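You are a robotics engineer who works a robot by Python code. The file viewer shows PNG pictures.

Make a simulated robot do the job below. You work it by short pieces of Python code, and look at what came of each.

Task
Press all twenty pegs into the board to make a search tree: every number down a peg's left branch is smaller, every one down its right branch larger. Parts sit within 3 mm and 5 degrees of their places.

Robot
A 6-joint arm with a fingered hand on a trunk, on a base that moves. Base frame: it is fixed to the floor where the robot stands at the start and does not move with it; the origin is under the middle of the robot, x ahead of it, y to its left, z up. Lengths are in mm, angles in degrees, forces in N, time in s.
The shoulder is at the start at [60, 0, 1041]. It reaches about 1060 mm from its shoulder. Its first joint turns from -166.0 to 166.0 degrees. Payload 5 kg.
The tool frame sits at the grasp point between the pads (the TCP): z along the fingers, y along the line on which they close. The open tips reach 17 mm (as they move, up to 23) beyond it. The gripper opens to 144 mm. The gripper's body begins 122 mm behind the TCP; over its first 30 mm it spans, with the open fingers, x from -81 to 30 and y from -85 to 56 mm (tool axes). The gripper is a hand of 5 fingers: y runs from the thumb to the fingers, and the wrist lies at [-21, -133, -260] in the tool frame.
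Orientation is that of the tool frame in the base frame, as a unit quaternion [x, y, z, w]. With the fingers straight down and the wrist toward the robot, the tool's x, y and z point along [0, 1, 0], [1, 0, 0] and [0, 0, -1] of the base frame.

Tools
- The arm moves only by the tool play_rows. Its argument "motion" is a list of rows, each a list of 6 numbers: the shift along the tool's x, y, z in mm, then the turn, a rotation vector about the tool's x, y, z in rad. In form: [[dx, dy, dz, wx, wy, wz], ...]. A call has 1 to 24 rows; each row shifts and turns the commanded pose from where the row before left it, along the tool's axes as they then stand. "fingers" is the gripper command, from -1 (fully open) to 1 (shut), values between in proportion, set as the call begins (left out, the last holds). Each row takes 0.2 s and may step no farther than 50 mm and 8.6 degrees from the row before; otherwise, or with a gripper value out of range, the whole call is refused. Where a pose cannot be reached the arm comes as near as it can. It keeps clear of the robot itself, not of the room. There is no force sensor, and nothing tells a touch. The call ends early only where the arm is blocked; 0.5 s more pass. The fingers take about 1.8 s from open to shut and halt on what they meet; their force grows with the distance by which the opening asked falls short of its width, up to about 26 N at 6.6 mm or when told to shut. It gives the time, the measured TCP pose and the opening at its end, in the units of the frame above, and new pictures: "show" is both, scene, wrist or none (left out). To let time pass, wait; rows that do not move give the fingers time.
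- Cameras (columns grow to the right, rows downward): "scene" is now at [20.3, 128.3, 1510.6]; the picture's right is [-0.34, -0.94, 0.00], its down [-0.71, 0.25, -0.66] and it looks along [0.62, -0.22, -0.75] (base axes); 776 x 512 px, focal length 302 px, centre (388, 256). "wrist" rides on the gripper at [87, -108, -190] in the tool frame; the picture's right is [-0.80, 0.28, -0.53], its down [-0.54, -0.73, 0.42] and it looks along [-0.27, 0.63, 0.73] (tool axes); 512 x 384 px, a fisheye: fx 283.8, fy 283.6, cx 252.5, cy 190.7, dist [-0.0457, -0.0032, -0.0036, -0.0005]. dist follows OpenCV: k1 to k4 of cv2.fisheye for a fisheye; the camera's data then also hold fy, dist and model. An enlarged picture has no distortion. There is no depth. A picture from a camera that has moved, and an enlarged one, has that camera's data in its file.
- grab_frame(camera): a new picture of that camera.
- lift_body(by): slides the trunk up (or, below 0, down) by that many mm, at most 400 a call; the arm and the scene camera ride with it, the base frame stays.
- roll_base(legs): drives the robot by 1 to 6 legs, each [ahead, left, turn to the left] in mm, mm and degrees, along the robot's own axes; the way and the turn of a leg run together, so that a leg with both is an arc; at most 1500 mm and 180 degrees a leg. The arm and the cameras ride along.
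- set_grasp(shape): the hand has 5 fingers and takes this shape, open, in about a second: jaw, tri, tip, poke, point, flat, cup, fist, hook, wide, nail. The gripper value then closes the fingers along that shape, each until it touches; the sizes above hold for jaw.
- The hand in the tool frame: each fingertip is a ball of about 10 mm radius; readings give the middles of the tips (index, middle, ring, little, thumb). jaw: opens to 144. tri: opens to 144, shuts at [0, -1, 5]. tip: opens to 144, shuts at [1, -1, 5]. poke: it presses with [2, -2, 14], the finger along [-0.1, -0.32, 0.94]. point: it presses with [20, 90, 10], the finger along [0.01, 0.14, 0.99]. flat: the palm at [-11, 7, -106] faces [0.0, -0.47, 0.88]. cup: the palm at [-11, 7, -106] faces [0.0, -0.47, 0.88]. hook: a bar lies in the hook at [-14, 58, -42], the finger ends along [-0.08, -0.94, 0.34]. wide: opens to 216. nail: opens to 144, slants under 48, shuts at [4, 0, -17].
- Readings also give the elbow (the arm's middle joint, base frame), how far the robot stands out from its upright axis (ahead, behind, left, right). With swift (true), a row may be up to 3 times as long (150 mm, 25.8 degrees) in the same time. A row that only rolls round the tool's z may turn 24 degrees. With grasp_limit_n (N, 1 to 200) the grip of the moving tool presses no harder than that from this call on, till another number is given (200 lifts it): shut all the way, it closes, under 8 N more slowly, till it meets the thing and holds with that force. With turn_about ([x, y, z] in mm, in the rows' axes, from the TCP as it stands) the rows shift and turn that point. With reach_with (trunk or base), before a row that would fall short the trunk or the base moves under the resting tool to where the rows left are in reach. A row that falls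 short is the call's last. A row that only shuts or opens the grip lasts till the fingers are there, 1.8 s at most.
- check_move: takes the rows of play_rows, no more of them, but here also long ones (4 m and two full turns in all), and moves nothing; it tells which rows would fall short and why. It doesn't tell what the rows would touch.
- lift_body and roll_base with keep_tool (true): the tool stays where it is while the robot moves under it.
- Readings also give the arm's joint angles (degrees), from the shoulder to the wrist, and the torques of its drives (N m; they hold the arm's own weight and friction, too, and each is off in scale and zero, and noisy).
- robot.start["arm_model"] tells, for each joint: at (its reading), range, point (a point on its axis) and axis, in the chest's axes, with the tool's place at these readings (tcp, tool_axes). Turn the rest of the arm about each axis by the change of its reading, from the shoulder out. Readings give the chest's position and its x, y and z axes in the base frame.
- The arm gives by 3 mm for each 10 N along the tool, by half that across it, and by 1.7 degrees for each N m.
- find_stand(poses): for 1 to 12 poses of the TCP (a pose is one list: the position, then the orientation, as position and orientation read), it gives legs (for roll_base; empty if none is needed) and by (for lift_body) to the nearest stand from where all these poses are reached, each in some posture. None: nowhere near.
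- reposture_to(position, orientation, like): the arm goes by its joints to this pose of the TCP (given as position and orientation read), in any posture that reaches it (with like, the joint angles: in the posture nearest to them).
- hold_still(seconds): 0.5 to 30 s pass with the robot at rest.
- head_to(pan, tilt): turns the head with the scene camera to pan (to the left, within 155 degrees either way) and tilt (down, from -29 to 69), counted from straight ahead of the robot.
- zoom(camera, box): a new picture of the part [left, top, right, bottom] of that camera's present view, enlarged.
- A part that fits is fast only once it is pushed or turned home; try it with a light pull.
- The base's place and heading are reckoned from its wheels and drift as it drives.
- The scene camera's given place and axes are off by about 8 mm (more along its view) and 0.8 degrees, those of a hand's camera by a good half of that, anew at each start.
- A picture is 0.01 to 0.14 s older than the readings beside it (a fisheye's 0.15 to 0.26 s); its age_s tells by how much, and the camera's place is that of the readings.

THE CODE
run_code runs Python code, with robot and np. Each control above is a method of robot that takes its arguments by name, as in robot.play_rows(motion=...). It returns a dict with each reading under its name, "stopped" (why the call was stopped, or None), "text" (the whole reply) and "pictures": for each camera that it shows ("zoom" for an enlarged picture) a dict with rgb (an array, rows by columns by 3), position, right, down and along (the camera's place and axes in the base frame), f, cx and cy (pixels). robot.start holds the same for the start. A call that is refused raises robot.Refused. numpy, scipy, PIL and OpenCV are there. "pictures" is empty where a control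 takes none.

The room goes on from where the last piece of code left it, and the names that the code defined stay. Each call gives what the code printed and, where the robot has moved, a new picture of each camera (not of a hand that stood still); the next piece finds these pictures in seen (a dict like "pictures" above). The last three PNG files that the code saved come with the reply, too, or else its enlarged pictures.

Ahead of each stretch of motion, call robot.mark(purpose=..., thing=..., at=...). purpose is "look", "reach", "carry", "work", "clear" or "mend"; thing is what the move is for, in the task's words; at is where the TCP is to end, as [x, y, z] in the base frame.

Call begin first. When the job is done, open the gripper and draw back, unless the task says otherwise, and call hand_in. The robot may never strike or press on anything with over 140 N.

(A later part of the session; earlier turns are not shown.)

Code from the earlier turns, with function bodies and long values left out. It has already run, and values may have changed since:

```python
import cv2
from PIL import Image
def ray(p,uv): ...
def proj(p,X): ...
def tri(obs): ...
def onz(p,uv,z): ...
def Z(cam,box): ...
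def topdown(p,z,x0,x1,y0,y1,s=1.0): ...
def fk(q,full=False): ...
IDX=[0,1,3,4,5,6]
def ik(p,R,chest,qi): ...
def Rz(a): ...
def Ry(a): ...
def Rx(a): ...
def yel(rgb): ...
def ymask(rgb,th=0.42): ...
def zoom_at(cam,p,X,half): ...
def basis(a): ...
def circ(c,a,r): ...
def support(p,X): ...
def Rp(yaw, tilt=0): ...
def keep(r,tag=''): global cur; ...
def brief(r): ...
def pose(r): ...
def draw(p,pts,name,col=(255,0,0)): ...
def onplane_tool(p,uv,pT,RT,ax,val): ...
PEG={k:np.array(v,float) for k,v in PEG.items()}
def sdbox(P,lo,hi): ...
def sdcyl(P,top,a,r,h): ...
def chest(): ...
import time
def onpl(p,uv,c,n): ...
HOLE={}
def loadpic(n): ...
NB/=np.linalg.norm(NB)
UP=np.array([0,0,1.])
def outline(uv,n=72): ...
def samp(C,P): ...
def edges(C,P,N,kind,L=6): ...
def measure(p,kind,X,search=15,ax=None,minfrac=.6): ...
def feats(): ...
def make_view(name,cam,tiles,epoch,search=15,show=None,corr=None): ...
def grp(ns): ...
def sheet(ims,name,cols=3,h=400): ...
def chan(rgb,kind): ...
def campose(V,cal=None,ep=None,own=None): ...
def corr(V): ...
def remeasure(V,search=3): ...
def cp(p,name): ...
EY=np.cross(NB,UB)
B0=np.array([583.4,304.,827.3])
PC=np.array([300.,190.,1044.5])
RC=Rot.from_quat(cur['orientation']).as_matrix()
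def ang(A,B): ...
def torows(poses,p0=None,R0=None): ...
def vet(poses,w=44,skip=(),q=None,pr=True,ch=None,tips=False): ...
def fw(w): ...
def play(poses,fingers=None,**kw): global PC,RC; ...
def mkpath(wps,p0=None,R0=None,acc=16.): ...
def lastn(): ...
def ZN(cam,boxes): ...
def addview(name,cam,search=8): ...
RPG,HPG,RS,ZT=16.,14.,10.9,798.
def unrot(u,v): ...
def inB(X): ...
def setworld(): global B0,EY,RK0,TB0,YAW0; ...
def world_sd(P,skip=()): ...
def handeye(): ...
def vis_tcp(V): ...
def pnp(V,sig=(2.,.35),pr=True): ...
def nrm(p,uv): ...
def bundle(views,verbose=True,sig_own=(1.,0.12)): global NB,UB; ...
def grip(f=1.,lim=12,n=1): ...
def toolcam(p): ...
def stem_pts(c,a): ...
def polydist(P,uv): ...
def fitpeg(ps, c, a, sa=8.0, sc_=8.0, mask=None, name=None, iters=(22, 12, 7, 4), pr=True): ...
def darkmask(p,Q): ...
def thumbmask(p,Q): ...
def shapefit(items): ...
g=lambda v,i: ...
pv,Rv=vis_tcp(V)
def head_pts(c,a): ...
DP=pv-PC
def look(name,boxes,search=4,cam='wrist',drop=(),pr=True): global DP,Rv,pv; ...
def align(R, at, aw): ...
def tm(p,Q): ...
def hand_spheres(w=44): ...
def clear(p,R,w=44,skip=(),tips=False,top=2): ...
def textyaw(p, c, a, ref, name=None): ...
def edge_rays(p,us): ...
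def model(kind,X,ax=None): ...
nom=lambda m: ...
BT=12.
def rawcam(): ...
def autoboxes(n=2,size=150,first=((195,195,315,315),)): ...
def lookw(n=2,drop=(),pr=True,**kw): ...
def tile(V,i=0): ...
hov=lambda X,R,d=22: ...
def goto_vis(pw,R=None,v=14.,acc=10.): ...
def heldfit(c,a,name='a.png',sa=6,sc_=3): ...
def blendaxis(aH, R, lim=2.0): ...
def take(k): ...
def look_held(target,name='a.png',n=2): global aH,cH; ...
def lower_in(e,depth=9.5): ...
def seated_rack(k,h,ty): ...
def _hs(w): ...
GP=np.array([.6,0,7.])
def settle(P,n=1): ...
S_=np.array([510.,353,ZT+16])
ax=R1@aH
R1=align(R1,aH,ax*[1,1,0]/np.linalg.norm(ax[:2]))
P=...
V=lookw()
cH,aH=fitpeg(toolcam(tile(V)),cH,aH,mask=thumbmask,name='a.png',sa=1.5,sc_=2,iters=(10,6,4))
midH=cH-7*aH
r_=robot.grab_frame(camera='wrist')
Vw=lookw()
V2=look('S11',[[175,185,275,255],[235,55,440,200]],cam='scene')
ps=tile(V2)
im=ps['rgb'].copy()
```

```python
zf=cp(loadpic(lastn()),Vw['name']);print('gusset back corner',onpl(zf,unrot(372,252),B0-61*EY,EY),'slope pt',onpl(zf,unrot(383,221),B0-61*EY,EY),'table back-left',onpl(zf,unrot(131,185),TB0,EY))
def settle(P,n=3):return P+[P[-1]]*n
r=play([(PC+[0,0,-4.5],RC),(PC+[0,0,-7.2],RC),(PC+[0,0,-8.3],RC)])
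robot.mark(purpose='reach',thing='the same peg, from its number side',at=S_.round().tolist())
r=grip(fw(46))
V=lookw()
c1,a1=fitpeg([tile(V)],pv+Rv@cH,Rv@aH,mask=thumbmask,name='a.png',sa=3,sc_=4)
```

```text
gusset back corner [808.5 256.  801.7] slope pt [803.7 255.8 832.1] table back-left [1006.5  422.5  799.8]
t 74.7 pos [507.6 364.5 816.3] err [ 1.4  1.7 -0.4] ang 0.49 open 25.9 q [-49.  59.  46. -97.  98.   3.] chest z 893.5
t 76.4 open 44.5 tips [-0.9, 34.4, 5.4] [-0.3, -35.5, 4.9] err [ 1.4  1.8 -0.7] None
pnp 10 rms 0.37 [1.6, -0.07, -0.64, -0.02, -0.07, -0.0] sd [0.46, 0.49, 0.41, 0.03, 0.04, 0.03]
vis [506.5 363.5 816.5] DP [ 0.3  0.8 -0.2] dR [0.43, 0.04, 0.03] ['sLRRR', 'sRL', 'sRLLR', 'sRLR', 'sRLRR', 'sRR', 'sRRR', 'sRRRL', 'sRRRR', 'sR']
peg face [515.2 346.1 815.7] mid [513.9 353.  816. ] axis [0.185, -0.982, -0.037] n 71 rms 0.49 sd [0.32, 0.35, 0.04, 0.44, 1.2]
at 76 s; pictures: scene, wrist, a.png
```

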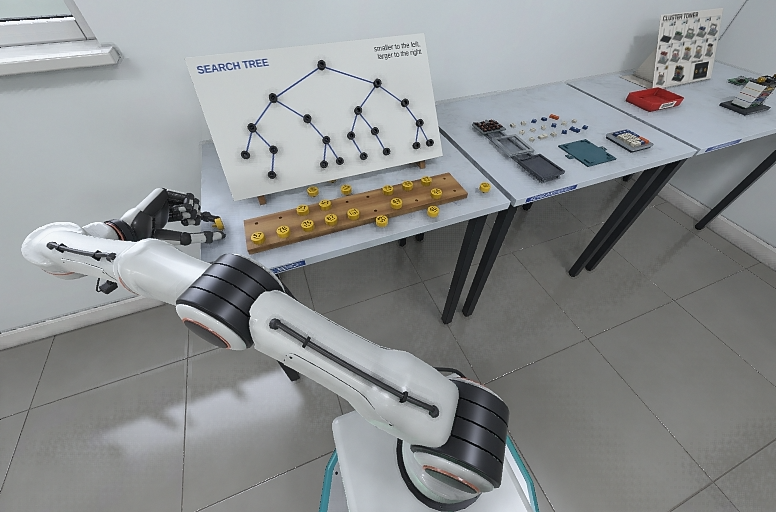

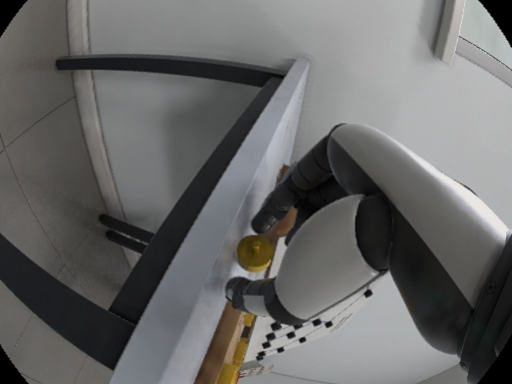

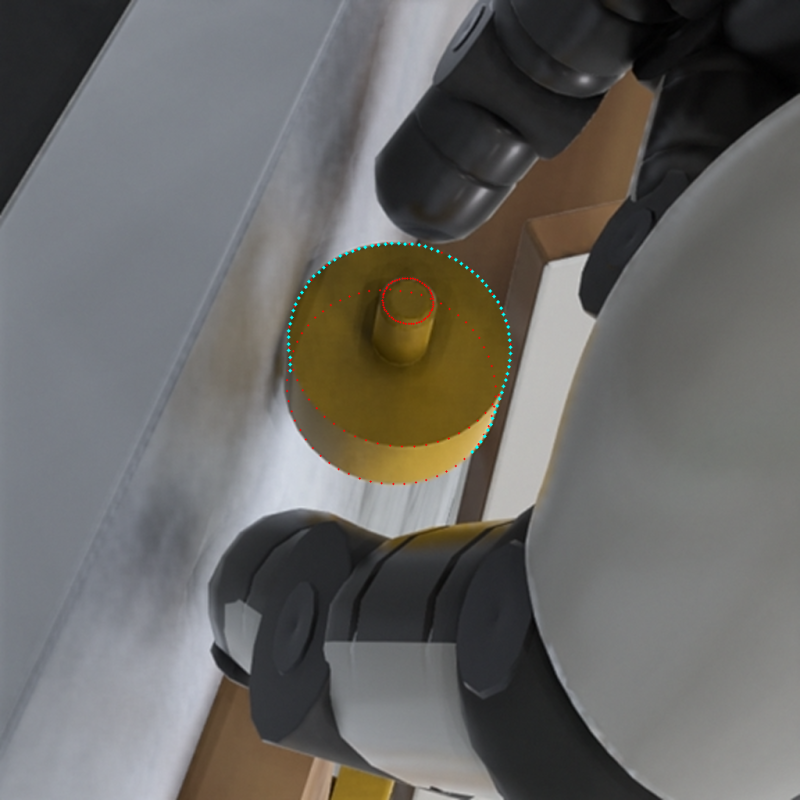

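```python
a1h=a1*[1,1,0]/np.linalg.norm(a1[:2]);yB=np.degrees(np.arctan2(a1h[0],-a1h[1]));tgt=np.r_[(c1-4*a1h)[:2],ZT+16]
P=settle(mkpath([(tgt+[0,0,2.5]-Rp(yB,15)@GP-DP*.5,Rp(yB,15),47,40),(tgt-Rp(yB,-40)@GP-[.3,-.3,0],Rp(yB,-40),47)]));vet(P,w=46)
print(np.array([R.T@(c1-7*a1h-p) for p,R in P])[::2].tolist() and np.abs(np.array([R.T@(c1-7*a1h-p) for p,R in P])[:,1]).max())
r=play(P)
V=lookw()
c2,a2=fitpeg([tile(V)],c1,a1h,mask=thumbmask,name='a.png',sa=2,sc_=2)
print('grasp pt in tool',Rv.T@(c2-4*a2-pv),'vs',GP)
```

```text
18 rows; ik err 0.0 max dq [ 3.  5.  5. 20.  8. 16.] min|J6| 31 end [-14.  29.  91.  58.  36. -43.] 
   clear [(6.9, 'table', 'idx', 0), (10.7, 'board', 'ring', 14), (13.3, 'foot', 'little', 14), (36.2, 'rack', 'tIP', 10)]
5.544462949320873
t 80.2 pos [516.3 347.  820.2] err [ 1.3  1.5 -0.9] ang 0.43 open 44.3 q [-14.  29.  92.  58.  36. -44.] chest z 893.7
pnp 2 rms 0.03 [-0.2, 0.67, 0.6, 0.07, -0.05, 0.02] sd [0.93, 1.08, 0.88, 0.23, 0.27, 0.2]
vis [515.9 346.7 821. ] DP [ 0.9  1.3 -0. ] dR [0.23, -0.12, 0.25] ['hb2', 'sLLL']
peg face [515.6 346.5 814.4] mid [514.4 353.4 814.7] axis [0.173, -0.984, -0.039] n 69 rms 0.45 sd [0.31, 0.3, 0.62, 0.23, 0.19]
grasp pt in tool [-1.2 -0.2  7.4] vs [0.6 0.  7. ]
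at 80 s; pictures: scene, wrist, a.png
```

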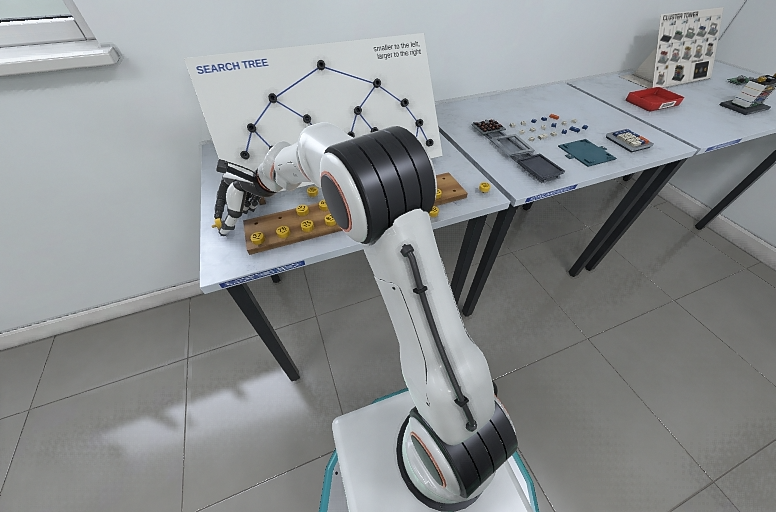

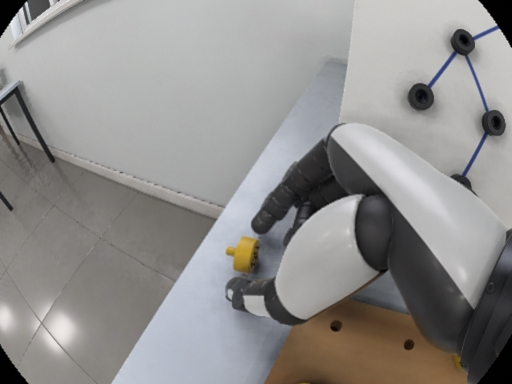

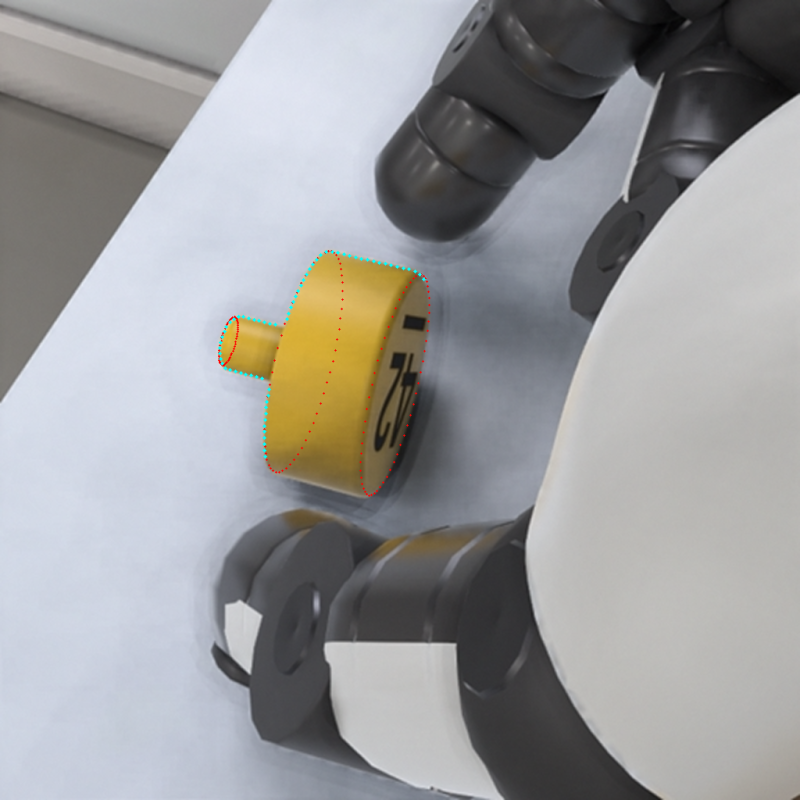

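```python
r=grip()
cH,aH=heldfit(Rv.T@(c2-pv),Rv.T@a2,sa=3)
b,im=textyaw(toolcam(HZ),cH,aH,np.array([0,1.,0]));print(b);Image.fromarray(im[::-1,::-1]).resize((500,500)).save('b.png')
H=HOLE['b1']
for yaw in(10,25,40):
    R=align(Rp(yaw,50),aH,UP);print(yaw,clear(H+[0,0,17]-R@cH,R,46,top=3,tips=True),ik(H+[0,0,17]-R@cH,R,chest(),[-40,20,0,100,-90,60,40])[0][IDX].round())
```

```text
t 81.7 open 25.6 tips [-0.6, 20.6, 5.1] [0.2, -24.7, 3.8] err [ 1.2  1.6 -1.1] None
peg face [-4.3 -0.1  3.8] mid [ 1.2 -0.1  8.2] axis [-0.787, -0.001, -0.617] n 68 rms 0.47 sd [0.25, 0.42, 0.73, 0.24, 0.2]
(np.float64(8.80202516760582), np.float64(100.2549613074163), np.float64(10.659974827945534))
10 [(-0.4, 'rack', 'tip'), (2.6, '57', 'thumb'), (17.6, 'table', 'tip')] [-43.  37.  78. -90.  82.  20.]
25 [(-0.8, '57', 'tIP'), (-0.4, 'rack', 'tip'), (17.6, 'table', 'tip')] [-42.  28.  93. -91.  63.  27.]
40 [(-0.4, 'rack', 'tip'), (1.3, '57', 'tIP'), (17.6, 'table', 'tip')] [-39.  20. 105. -96.  45.  34.]
at 82 s; pictures: scene, wrist, a.png, b.png
```

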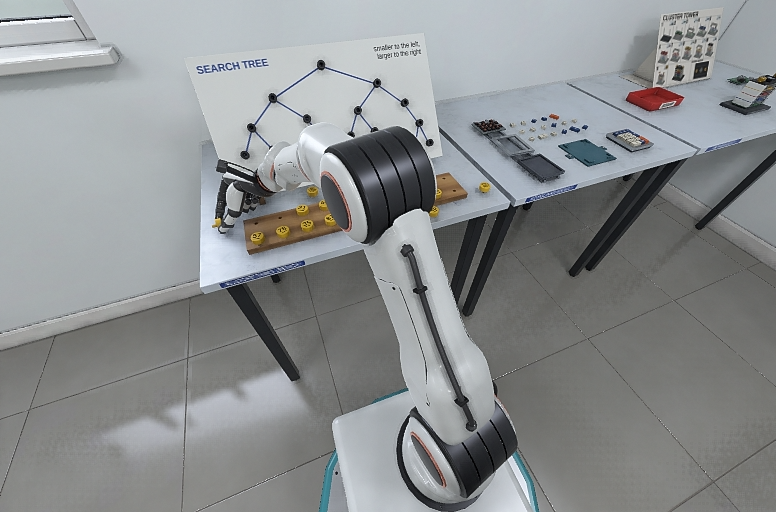

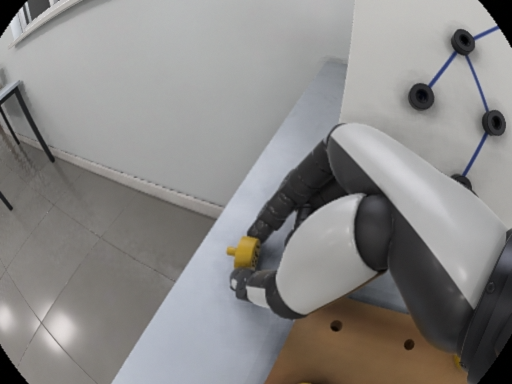

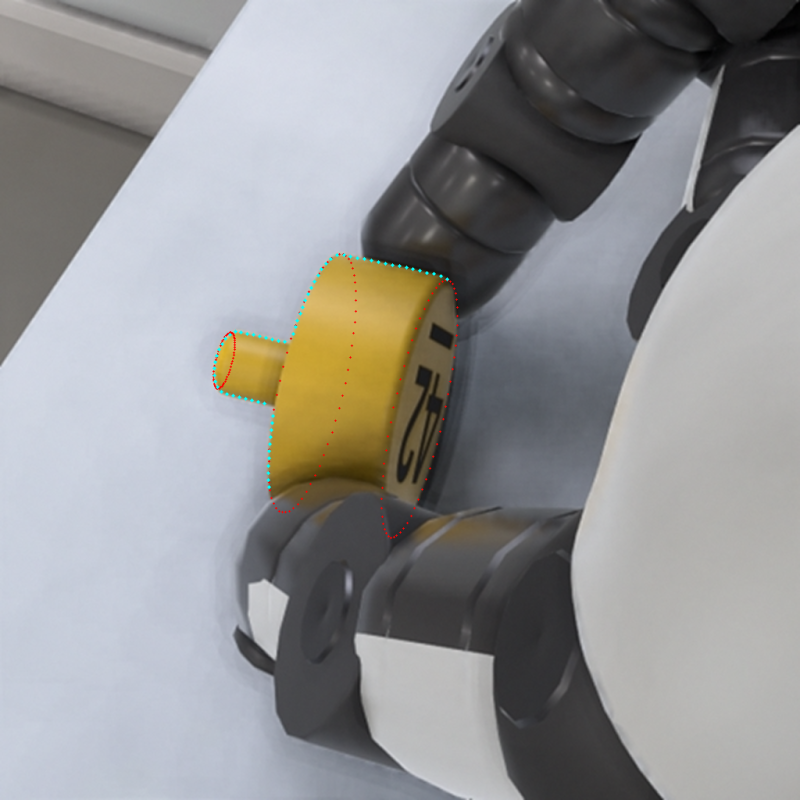

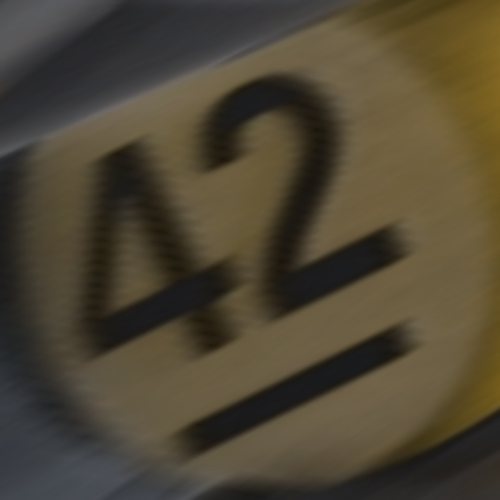

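```python
for yaw in(0,5,45,55,65):
    R=align(Rp(yaw,50),aH,UP);print(yaw,clear(H+[0,0,19]-R@cH,R,43,top=3),clear(H+[0,0,19]-R@cH,R,30,top=1),ik(H+[0,0,17]-R@cH,R,chest(),[-40,20,0,100,-90,60,40])[0][IDX].round())
R=align(Rp(5,50),aH,UP)
P=settle(mkpath([(PC+[-4,0,40],RC,30,20),(H+[0,0,26+24]-R@cH,R,47,9),(H+[0,0,26+5]-R@cH-[1,1,0],R,14)]));vet(P,w=30);
```

```text
0 [(6.4, '57', 'tip'), (10.6, 'rack', 'idx'), (25.7, 'table', 'idx')] [(8.0, 'rack', 'idx')] [-43.  45.  66. -91.  95.  14.]
5 [(6.2, '57', 'thumb'), (10.3, 'rack', 'idx'), (25.7, 'table', 'idx')] [(7.9, 'rack', 'idx')] [-43.  41.  72. -90.  88.  17.]
45 [(4.9, '57', 'tIP'), (7.7, 'rack', 'idx'), (25.7, 'table', 'idx')] [(5.0, '57', 'tIP')] [-38.  17. 108. -99.  39.  36.]
55 [(7.7, 'rack', 'idx'), (9.8, '57', 'thumb'), (23.0, '78', 'tIP')] [(7.4, 'rack', 'idx')] [ -34.   14.  114. -109.   26.   45.]
65 [(7.9, 'rack', 'idx'), (13.6, '57', 'tIP'), (17.8, '78', 'tIP')] [(7.4, 'rack', 'idx')] [ -30.   11.  117. -134.   14.   68.]
18 rows; ik err 0.0 max dq [ 3.  3.  2. 19.  7. 14.] min|J6| 36 end [-43.  40.  72. -90.  89.  16.] 
   clear [(14.5, '57', 'tip', 14), (19.6, 'rack', 'idx', 14), (19.8, 'board', 'ring', 0), (24.4, 'sLLRL', 'little', 0)]
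at 82 s; pictures: none, as the robot has not moved
```

```python
R=align(Rp(45,50),aH,UP)
P=settle(mkpath([(PC+[-4,0,40],RC,30,20),(H+[0,0,26+24]-R@cH,R,47,9),(H+[0,0,26+5]-R@cH-[.5,.8,0],R,14)]));Q,E,W=vet(P,w=30)
assert np.abs(Q[:,5]).min()>25 and W[0][0]>5
robot.mark(purpose='carry',thing='peg 42, into the rack until all numbers are known',at=(H+[0,0,18]-R@cH).round().tolist())
r=play(P)
e=look_held(H)
```

```text
19 rows; ik err 0.0 max dq [ 2.  2.  2. 14.  3.  7.] min|J6| 28 end [-38.  16. 108. -97.  39.  33.] 
   clear [(15.3, '57', 'tIP', 15), (19.4, 'board', 'ring', 0), (19.4, 'rack', 'idx', 15), (24.2, 'sLLRL', 'little', 0)]
t 85.7 pos [479.1 263.5 849.3] err [0.5 0.3 1.3] ang 0.25 open 25.1 q [-38.  16. 108. -96.  38.  33.] chest z 893.7
pnp 11 rms 0.25 [-0.11, -0.34, -0.9, 0.04, -0.01, 0.03] sd [0.37, 0.19, 0.31, 0.03, 0.03, 0.03]
vis [479.6 261.9 847.9] DP [ 1.  -1.3 -0.2] dR [0.12, 0.15, -0.13] ['hb1', 'hb2', 'sLRR', 'sLRRL', 'p57', 'p48', 'sL', 'sLR', 'sLRRR', 'sT', 'sRLL']
peg face [-4.4  0.2  4.4] mid [1.1 0.2 8.8] axis [-0.786, 0.0, -0.618] n 86 rms 0.44 sd [0.18, 0.27, 0.44, 0.16, 0.15]
stem tip - target [ 0.9 -2.2  4.4] axis [0.003, -0.001, 1.0]
at 86 s; pictures: scene, wrist, a.png
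```

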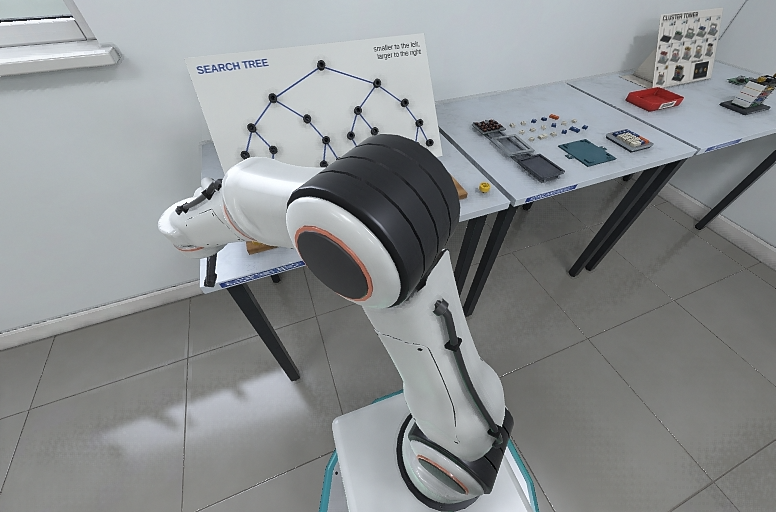

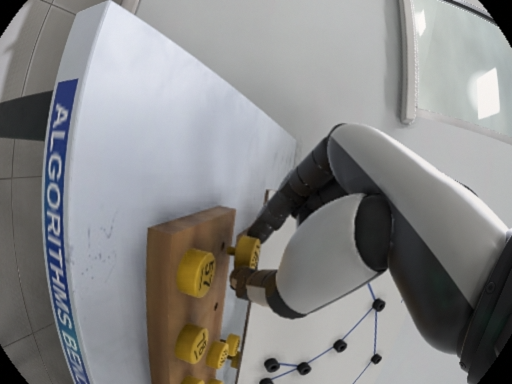

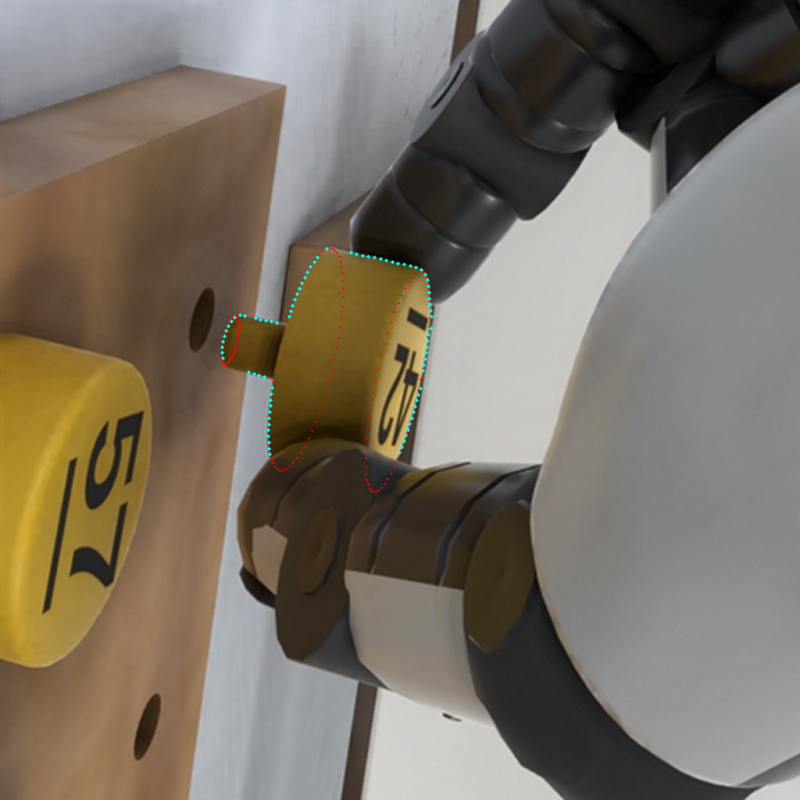

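```python
def lower_in(e,depth=7.,n=2):
    p0=PC.copy();lat=-np.r_[e[:2],0];zs=[min(2.5,e[2]),0.5,-3.5,-depth]
    return play(settle([(p0+lat+[0,0,z-e[2]],RC) for z in zs],n))
r=lower_in(e-[.3,0,0])
e2=look_held(H,n=1)
if np.hypot(*e2[:2])<1.6 and e2[2]<-5:
    robot.mark(purpose='clear',thing='peg 42',at=(PC+[0,0,35]).round().tolist());r=grip(fw(43));seated_rack('42','b1',-110.)
```

```text
t 87.0 pos [478.3 266.7 835.5] err [ 0.3  1.3 -1.1] ang 0.28 open 25.3 q [-38.  17. 108. -98.  39.  35.] chest z 893.8
pnp 4 rms 0.11 [-0.4, -0.09, -1.0, 0.07, 0.06, -0.08] sd [1.44, 0.55, 0.86, 0.15, 0.14, 0.1]
vis [478.4 265.1 836.5] DP [ 0.4 -0.3 -0.1] dR [0.09, 0.16, -0.15] ['hb2', 'sLRR', 'sLRRL', 'p57']
peg face [-4.4  0.3  4.1] mid [1.  0.3 8.6] axis [-0.761, 0.002, -0.649] n 64 rms 0.33 sd [0.48, 0.71, 1.12, 0.31, 0.26]
stem tip - target [ 0.3  0.4 -6.7] axis [-0.024, 0.03, 0.999]
t 88.7 open 42.4 tips [0.1, 32.2, 5.8] [-0.3, -32.6, 4.1] err [-0.1  1.5 -1.3] None
at 89 s; pictures: scene, wrist, a.png
```

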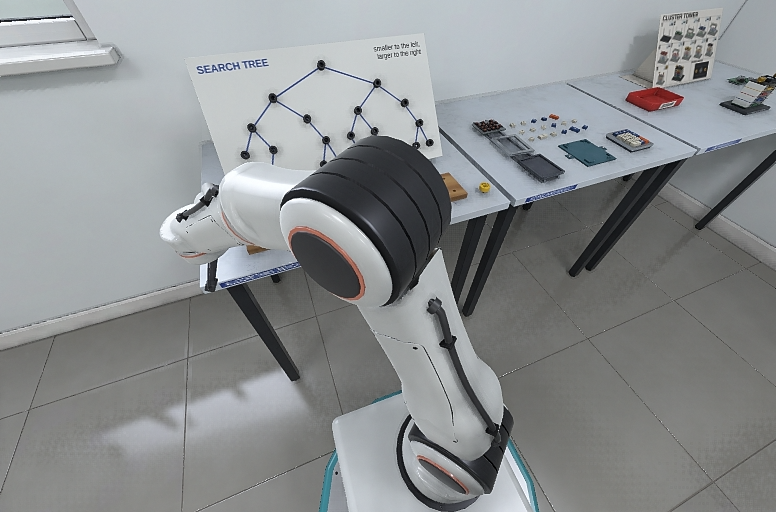

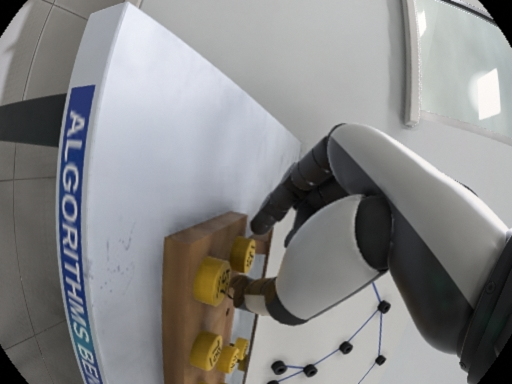

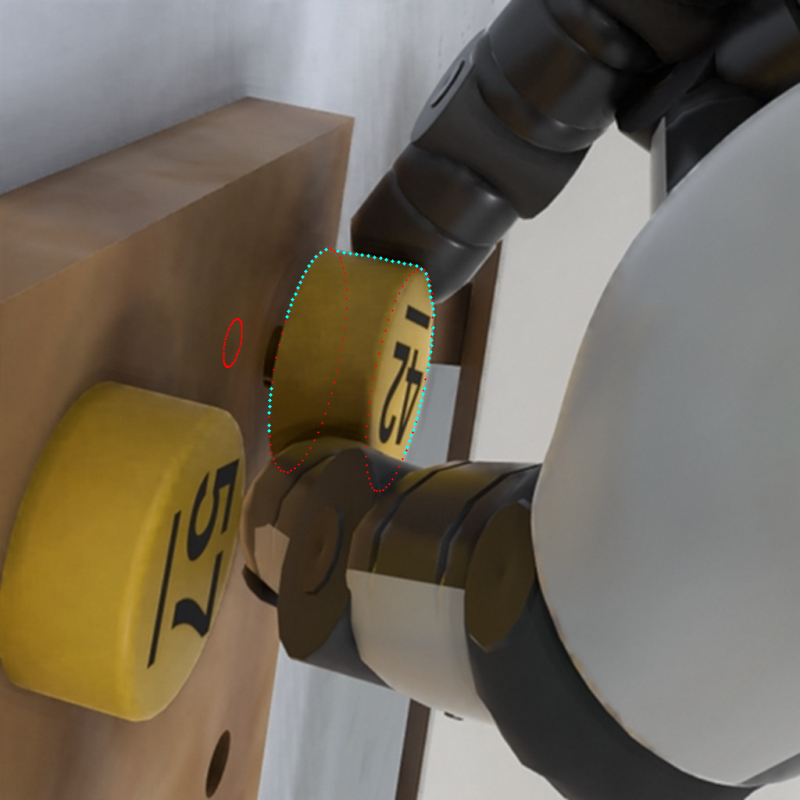

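```python
SHAPE='tip'
PT_J=dict(tip=[20,88.6,0],dip=[19,86,-20],pip=[16,78,-51],mcp=[8,51,-110])
def point_spheres():
    S=[];nm=[]
    def seg(n,a,b,ra,rb,m=3):
        for t in np.linspace(0,1,m): S.append([*(np.array(a)*(1-t)+np.array(b)*t),ra*(1-t)+rb*t]);nm.append(n)
    J=PT_J
    seg('tip',J['tip'],J['dip'],9.5,9.7,4);seg('idx2',J['dip'],J['pip'],9.7,10.3,7);seg('idx3',J['pip'],J['mcp'],10.3,12.5,10)
    S0,n0=_hs(140)
    for s,n in zip(S0,n0):
        if n in('mid','ring','little','back','heel','wrist','cam'):S.append(list(s));nm.append(n)
    seg('thumb',[3,-42,-138],[15,-35,-70],23,15,4);seg('thumb',[15,-35,-70],[20,10,-35],15,12,4)
    return np.array(S),nm
_tiphs=hand_spheres
def hand_spheres(w=44):return point_spheres() if SHAPE=='point' else _tiphs(w)
def Rfinger(yaw,e,rho):
    f=np.array(PT_J['tip'],float)-PT_J['pip'];f/=np.linalg.norm(f);x=np.array([1.,0,0]);x-=f*(x@f);x/=np.linalg.norm(x);n=np.cross(x,f)
    u=n*np.sin(np.radians(rho))-x*np.cos(np.radians(rho))
    Q=Rz(yaw)@Ry(e);return np.array([Q[:,0],Q[:,2],np.cross(Q[:,0],Q[:,2])]).T@np.array([f,u,np.cross(f,u)])
XB=np.cross(EY,UP);CORN=B0-NB*BT
def depth(X):return (X-CORN)@XB
print('depth C,D',depth(PEG['C']),depth(PEG['D']))
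SHAPE='point'
sav=dict(PEG);PEG['48']=HOLE['b2']+[0,0,14];PEG['72']=HOLE['b6']+[0,0,14]
for k in 'CD':
  for dep,yaw in[(40,-25),(36,-35),(30,-45),(20,-52)]:
    X=sav[k]+XB*(dep-depth(sav[k]))+EY*(22 if k=='D' else 25-(40-dep)*2);X[2]=ZT+11.5
    best=max((clear(X-Rfinger(yaw,e,rho)@PT_J['tip'],Rfinger(yaw,e,rho),skip=['C','D'],top=4),e,rho) for e in(1,2,3,4,5,6) for rho in(25,30,35,45))
    R=Rfinger(yaw,*best[1:]);sols=set()
    for s in([0,20,0,110,20,-40,-120],[0,20,0,110,-120,40,0],[0,20,0,110,-20,-40,-150],[0,20,0,110,120,40,100],[0,20,0,110,-60,-40,-60]):
        q,e=ik(X-R@PT_J['tip'],R,chest(),s)
        if e<1:sols.add(tuple(q[IDX].round().astype(int).tolist()))
    print(k,dep,yaw,best,'cam',X+R@(np.array([88,-113,-198])-PT_J['tip']),sols)
PEG.clear();PEG.update(sav);SHAPE='tip'
```

```text
depth C,D 26.745021441814828 31.397113439216554
C 40 -25 ([(1.6, 'rack', 'back'), (1.6, 'table', 'idx2'), (1.8, 'board', 'idx2'), (2.3, '54', 'back')], 3, 30) cam [354.9 -17.3 827.8] {(-7, 21, 118, 23, -44, -114)}
C 36 -35 ([(1.6, 'table', 'idx2'), (1.7, 'board', 'idx2'), (3.8, 'rack', 'back'), (10.5, 'sLRRL', 'mid')], 3, 30) cam [344.1  24.6 827.8] {(-12, 22, 116, -157, 49, 26), (-12, 22, 116, 48, -49, -128)}
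C 30 -45 ([(1.6, 'table', 'idx2'), (1.8, 'board', 'idx2'), (7.8, 'rack', 'back'), (10.8, 'sLRRL', 'mid')], 3, 30) cam [340.2  63.  827.8] {(-17, 25, 113, -141, 56, 13), (-17, 25, 113, 69, -56, -137)}
C 20 -52 ([(2.0, 'table', 'idx2'), (2.2, 'board', 'idx2'), (9.4, 'sLRRL', 'ring'), (9.7, 'rack', 'back')], 4, 30) cam [337.5  77.3 831.8] {(-18, 26, 110, -132, 60, 6), (-18, 26, 110, 80, -60, -142)}
D 40 -25 ([(1.6, 'rack', 'back'), (1.6, 'table', 'idx2'), (1.8, 'board', 'idx2'), (2.9, '32', 'back')], 3, 30) cam [ 364.6 -297.8  827.8] {(26, 28, 107, -29, -46, -78), (26, 28, 107, 127, 46, 78)}
D 36 -35 ([(1.6, 'table', 'idx2'), (1.7, 'board', 'idx2'), (2.3, '45', 'cam'), (3.8, 'rack', 'back')], 3, 30) cam [ 353.5 -247.8  827.8] {(20, 26, 111, -5, -42, -96), (20, 26, 111, 153, 42, 62)}
D 30 -45 ([(1.3, 'board', 'mid'), (1.4, 'table', 'idx2'), (2.2, 'sRLRR', 'ring'), (12.8, 'rack', 'back')], 3, 45) cam [ 356.  -194.1  873.9] {(11, 24, 108, -161, 31, 19), (11, 24, 108, 35, -31, -145)}
D 20 -52 ([(2.0, 'table', 'idx2'), (2.2, 'board', 'idx2'), (9.7, 'rack', 'back'), (10.9, '45', 'cam')], 4, 30) cam [ 345.8 -163.2  831.8] {(10, 24, 112, 41, -43, -127), (10, 24, 112, -161, 43, 31)}
at 89 s; pictures: none, as the robot has not moved
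```

```python
def best_pick(k,yaws,tilts,hgt=5.,w=44):
    X=PEG[k]-[0,0,hgt];out=[]
    for y in yaws:
        for t in tilts:
            R=Rp(y,t);out.append((clear(X-R@GP,R,w,[k],top=2),y,t))
    return sorted(out,reverse=True)
for x in best_pick('48',(-75,-85,-95),(-15,-25,-30))[:5]:print(x)
for x in best_pick('72',(-45,-60,-75,-85),(0,-15,-25))[:12]:print(x)
X=PEG['48']-[0,0,5];R=Rp(-85,-25)
P=settle(mkpath([(PC+[-4,4,40],RC,30,20),(hov(X,R,55)+[-30,0,0],R,47,18),(hov(X,R,22)+[-12,0,0],R,20)]));vet(P,w=44,skip=['42']);
```

```text
([(8.1, 'board', 'idx'), (11.7, '54', 'little')], -85, -25)
([(5.9, 'board', 'iDIP'), (18.4, 'table', 'idx')], -85, -15)
([(5.0, 'board', 'tip'), (11.2, '54', 'ring')], -95, -25)
([(4.9, 'board', 'tip'), (18.4, 'table', 'idx')], -95, -15)
([(3.9, '54', 'little'), (8.6, 'board', 'idx')], -85, -30)
([(18.6, 'table', 'idx'), (22.4, 'rack', 'thumb')], -85, 0)
([(18.4, 'table', 'idx'), (18.8, 'rack', 'thumb')], -85, -15)
([(17.3, 'rack', 'thumb'), (18.6, 'table', 'idx')], -75, 0)
([(16.2, 'rack', 'thumb'), (18.1, 'table', 'idx')], -85, -25)
([(14.1, 'rack', 'thumb'), (18.4, 'table', 'idx')], -75, -15)
([(11.7, 'rack', 'thumb'), (18.1, 'table', 'idx')], -75, -25)
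([(9.5, 'board', 'iDIP'), (11.3, 'rack', 'thumb')], -60, 0)
([(9.0, 'rack', 'thumb'), (13.2, 'board', 'iDIP')], -60, -15)
([(7.3, 'rack', 'thumb'), (15.7, 'board', 'iDIP')], -60, -25)
([(6.1, 'board', 'iDIP'), (6.1, 'rack', 'thumb')], -45, -25)
([(4.1, 'board', 'iDIP'), (7.1, 'rack', 'thumb')], -45, -15)
([(0.9, 'board', 'iDIP'), (8.1, 'rack', 'thumb')], -45, 0)
25 rows; ik err 0.0 max dq [2. 2. 2. 4. 3. 7.] min|J6| 39 end [-21.  28.  83. -69.  78. 112.] 
   clear [(13.6, '48', 'tip', 21), (16.9, '57', 'tIP', 0), (18.6, 'board', 'tip', 21), (23.1, 'rack', 'idx', 0)]
at 89 s; pictures: none, as the robot has not moved
```

```python
_play=play
def play(poses,fingers=None,**kw):
    n=len(poses);m=n
    while m>1 and np.allclose(poses[m-1][0],poses[m-2][0]) and np.allclose(poses[m-1][1],poses[m-2][1]):m-=1
    if n>24 and m<=24:
        _play(poses[:24],fingers,**kw);return _play(poses[24:])
    return _play(poses,fingers,**kw)
robot.mark(purpose='reach',thing='peg 48',at=(X-R@GP).round().tolist())
r=play(P)
V=lookw()
c_,a_=fitpeg(tile(V),PEG['48'],UP,mask=thumbmask,sa=.5,sc_=1.5,name='a.png');print(c_-PEG['48'])
```

```text
t 93.7 pos [556.3  92.9 849.1] err [ 1.6  1.2 -0.1] ang 0.42 open 42.4 q [-21.  28.  83. -69.  78. 111.] chest z 893.8
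t 94.0 pos [556.3  92.9 849.3] err [1.6 1.2 0.1] ang 0.42 open 42.4 q [-21.  28.  83. -69.  78. 111.] chest z 893.7
pnp 12 rms 0.23 [2.35, 0.89, 0.51, 0.03, 0.03, -0.0] sd [0.29, 0.1, 0.23, 0.03, 0.09, 0.02]
vis [557.7  92.4 849. ] DP [ 2.9  0.6 -0.3] dR [-0.12, 0.26, 0.09] ['p48', 'sLRR', 'sLRRL', 'sLRRR', 'sRLL', 'sRLLR', 'sRLR', 'sRLRR', 'sRRRL', 'sRRRR', 'sLLR', 'sLLRL']
peg face [570.2  92.2 826.3] mid [570.2  92.2 819.3] axis [-0.003, -0.003, 1.0] n 74 rms 0.35 sd [0.05, 0.16, 0.32, 0.37, 0.48]
[-0.   0.1  0.2]
at 94 s; pictures: scene, wrist, a.png
```

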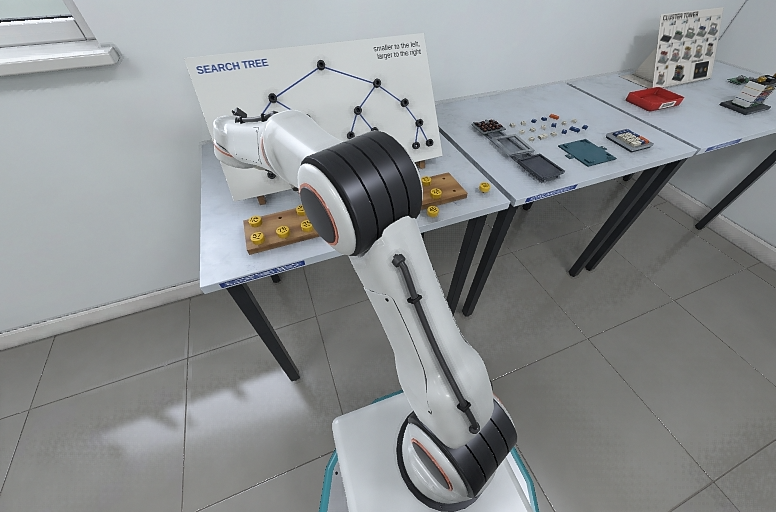

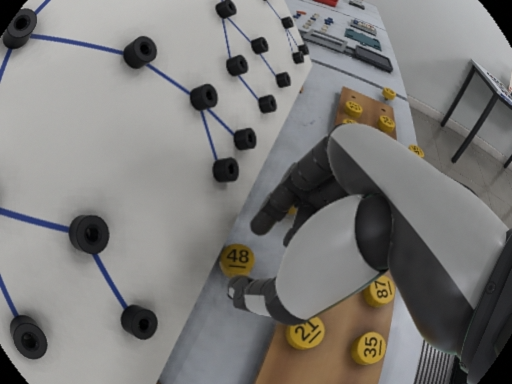

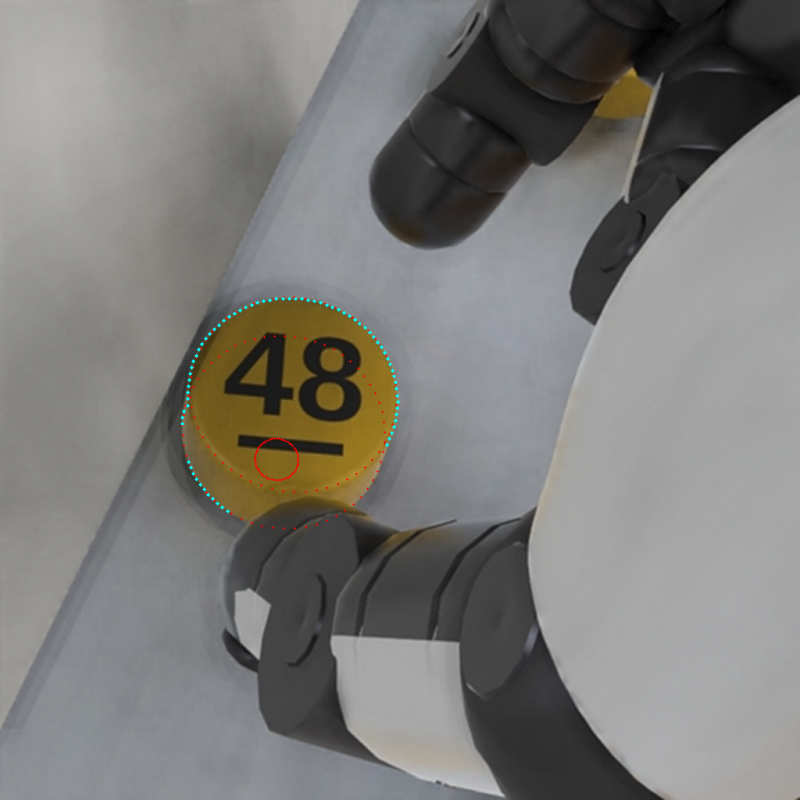

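```python
r=play(mkpath([(X-Rv@GP-DP+[-2,0,8],RC,14,5),(X-Rv@GP-DP,RC,8)],acc=10))
r=grip()
cH,aH=heldfit(GP+5*RC.T@UP,RC.T@UP);print('tilt',np.degrees(np.arccos(aH@RC.T@UP)))
assert 22<r['opening']<33
take('48');aH=blendaxis(aH,RC);H=HOLE['b2']
for yaw in(-20,-35,-50):
    R=align(Rp(yaw,-25),aH,UP);print(yaw,clear(H+[0,0,19]-R@cH,R,43,top=3))
R=align(Rp(-35,-25),aH,UP)
P=settle(mkpath([(PC+[-22,0,30],RC,28,15),(H+[0,0,26+26]-R@cH,R,47,10),(H+[0,0,26+5]-R@cH-[1,0,0],R,14)]));Q,E,W=vet(P,w=30)
assert np.abs(Q[:,5]).min()>22 and W[0][0]>5
robot.mark(purpose='carry',thing='peg 48, out of the way into the rack',at=(H+[0,0,18]-R@cH).round().tolist())
r=play(P)
e=look_held(H,name='b.png')
```

```text
t 95.0 pos [565.2  91.3 825.2] err [ 1.4  0.2 -2.3] ang 0.42 open 42.4 q [-21.  31.  82. -69.  76. 113.] chest z 893.8
t 96.7 open 28.0 tips [1.1, 23.8, 6.9] [0.0, -23.5, 4.2] err [ 1.2  0.3 -2.1] None
peg face [4.4 1.4 0.1] mid [1.5 0.8 6.4] axis [0.42, 0.082, -0.904] n 77 rms 0.34 sd [0.12, 0.2, 0.27, 0.36, 1.25]
tilt 4.710964311829247
-20 [(4.2, '78', 'thumb'), (11.3, 'rack', 'idx'), (21.0, '21', 'ring')]
-35 [(8.3, '78', 'tIP'), (10.6, 'rack', 'idx'), (21.0, '21', 'ring')]
-50 [(10.6, 'rack', 'idx'), (11.8, '21', 'iDIP'), (15.4, '42', 'tip')]
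14 rows; ik err 0.0 max dq [1. 4. 5. 3. 7. 4.] min|J6| 31 end [-22.   8. 112. -63.  31. 100.] 
   clear [(15.4, '21', 'tip', 3), (16.0, 'board', 'tip', 0), (18.6, '78', 'thumb', 10), (21.8, 'rack', 'idx', 10)]
t 99.6 pos [481.4 194.7 845. ] err [ 0.5  0.4 -2.2] ang 0.28 open 28.0 q [-22.   8. 112. -62.  31. 100.] chest z 893.8
pnp 15 rms 0.38 [1.5, 1.2, -0.69, -0.02, 0.06, 0.06] sd [0.26, 0.12, 0.23, 0.02, 0.03, 0.03]
vis [481.6 195.  846.1] DP [ 0.6  0.7 -1.1] dR [0.13, 0.19, 0.0] ['sLRR', 'sRL', 'sRLL', 'sRLLR', 'sRLR', 'sRLRR', 'sRR', 'sRRR', 'sRRRL', 'sRRRR', 'sR', 'hb10', 'sLLL', 'sLLR', 'sLLRL']
peg face [4.5 0.3 0.1] mid [ 1.5 -0.1  6.4] axis [0.434, 0.057, -0.899] n 82 rms 0.45 sd [0.11, 0.17, 0.25, 0.35, 1.02]
stem tip - target [-1.1  0.9  3.9] axis [-0.002, 0.019, 1.0]
at 100 s; pictures: scene, wrist, a.png, b.png
```

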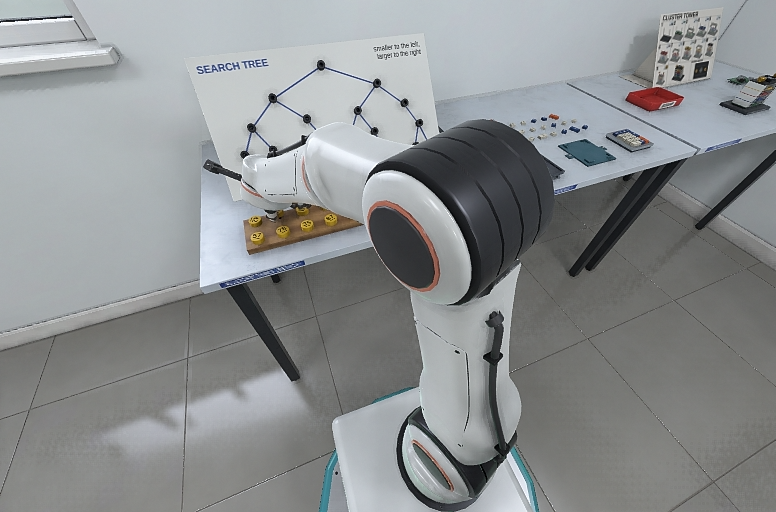

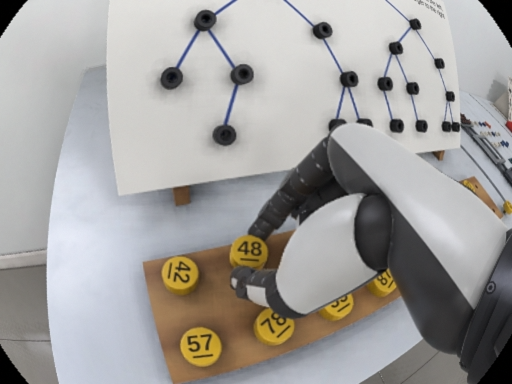

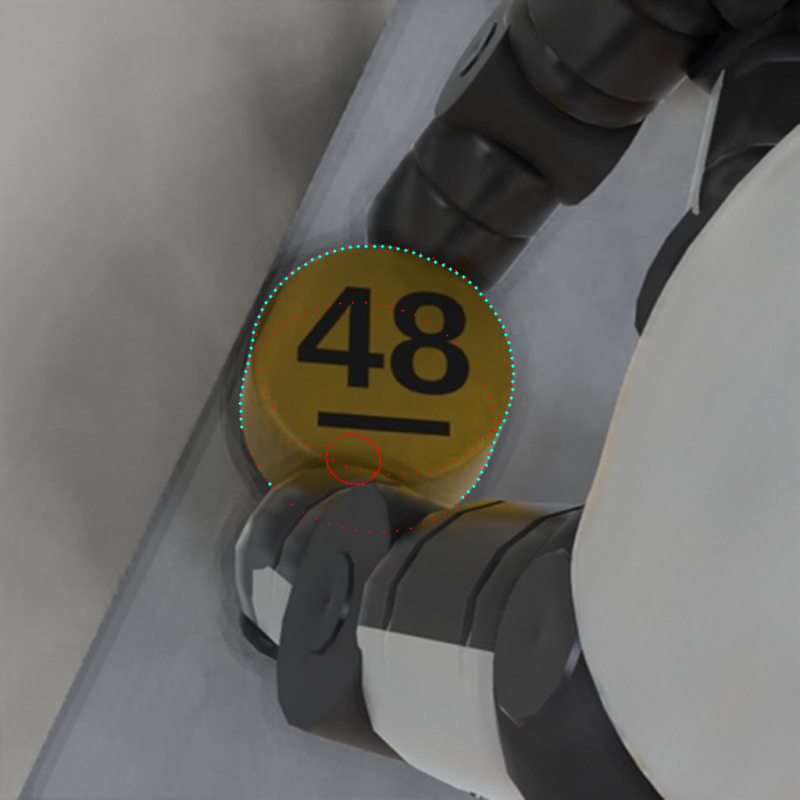

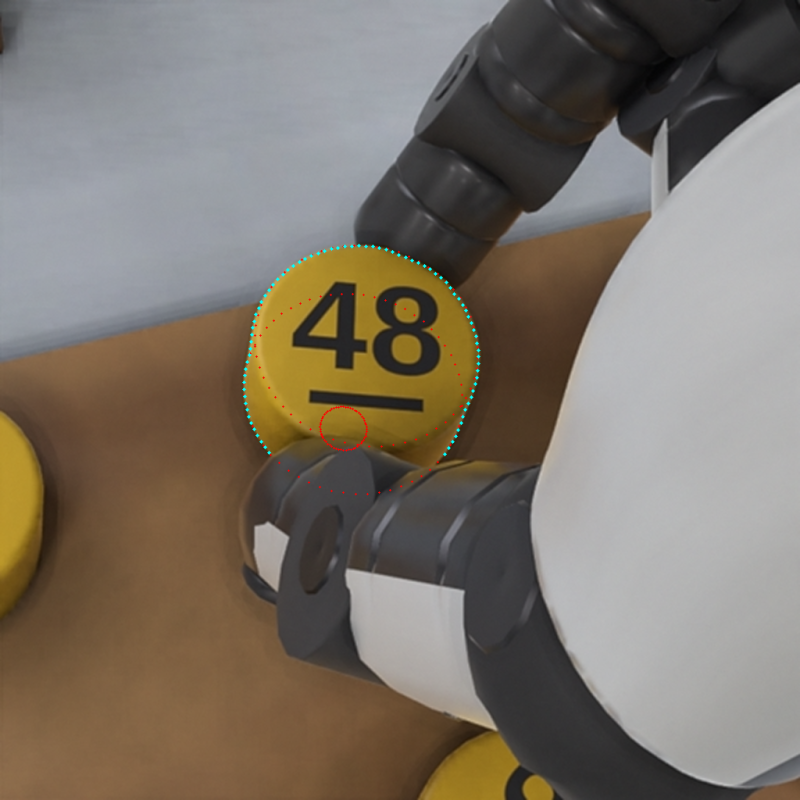

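```python
r=lower_in(e,6.5)
e2=look_held(H,n=2)
assert np.hypot(*e2[:2])<1.6 and e2[2]<-4.5
robot.mark(purpose='clear',thing='peg 48',at=(PC+[0,0,35]).round().tolist());r=grip(fw(43));seated_rack('48','b2',-20.)
X=PEG['72']-[0,0,5];R=Rp(-68,-15)
P=settle(mkpath([(PC+[0,0,32],RC,30,16),(hov(X,R,48)+[-10,0,0],R,47,12),(hov(X,R,22)+[-3,0,0],R,20)]));Q,E,W=vet(P,w=44,skip=['48'])
assert np.abs(Q[:,5]).min()>22 and W[0][0]>5
robot.mark(purpose='reach',thing='peg 72',at=(X-R@GP).round().tolist())
r=play(P)
V=lookw()
c_,a_=fitpeg(tile(V),PEG['72'],UP,mask=thumbmask,sa=.5,sc_=1.5,name='b.png');print(c_-PEG['72'])
```

```text
t 100.9 pos [482.4 193.5 837.4] err [0.4 0.1 0.6] ang 0.40 open 29.2 q [-22.   9. 113. -63.  30. 101.] chest z 893.6
pnp 16 rms 0.36 [-1.3, 1.82, -0.61, -0.03, -0.04, 0.01] sd [0.24, 0.11, 0.21, 0.02, 0.03, 0.03]
vis [483.1 193.3 837.9] DP [ 1.1 -0.1  1.1] dR [0.25, 0.27, 0.02] ['sLRR', 'sLRRR', 'sRL', 'sRLL', 'sRLLR', 'sRLR', 'sRLRR', 'sRR', 'sRRR', 'sRRRL', 'sRRRR', 'sR', 'hb10', 'sLLL', 'sLLR', 'sLLRL']
peg face [ 4.8 -0.1  0. ] mid [ 1.7 -0.4  6.3] axis [0.442, 0.053, -0.895] n 82 rms 0.40 sd [0.11, 0.17, 0.25, 0.36, 1.02]
stem tip - target [ 0.1 -0.7 -4.1] axis [0.001, 0.027, 1.0]
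Traceback (most recent call last):
  File "code83", line 4, in <module>
    assert np.hypot(*e2[:2])<1.6 and e2[2]<-4.5
           ^^^^^^^^^^^^^^^^^^^^^^^^^^^^^^^^^^^^
AssertionError
at 101 s; pictures: scene, wrist, a.png
```

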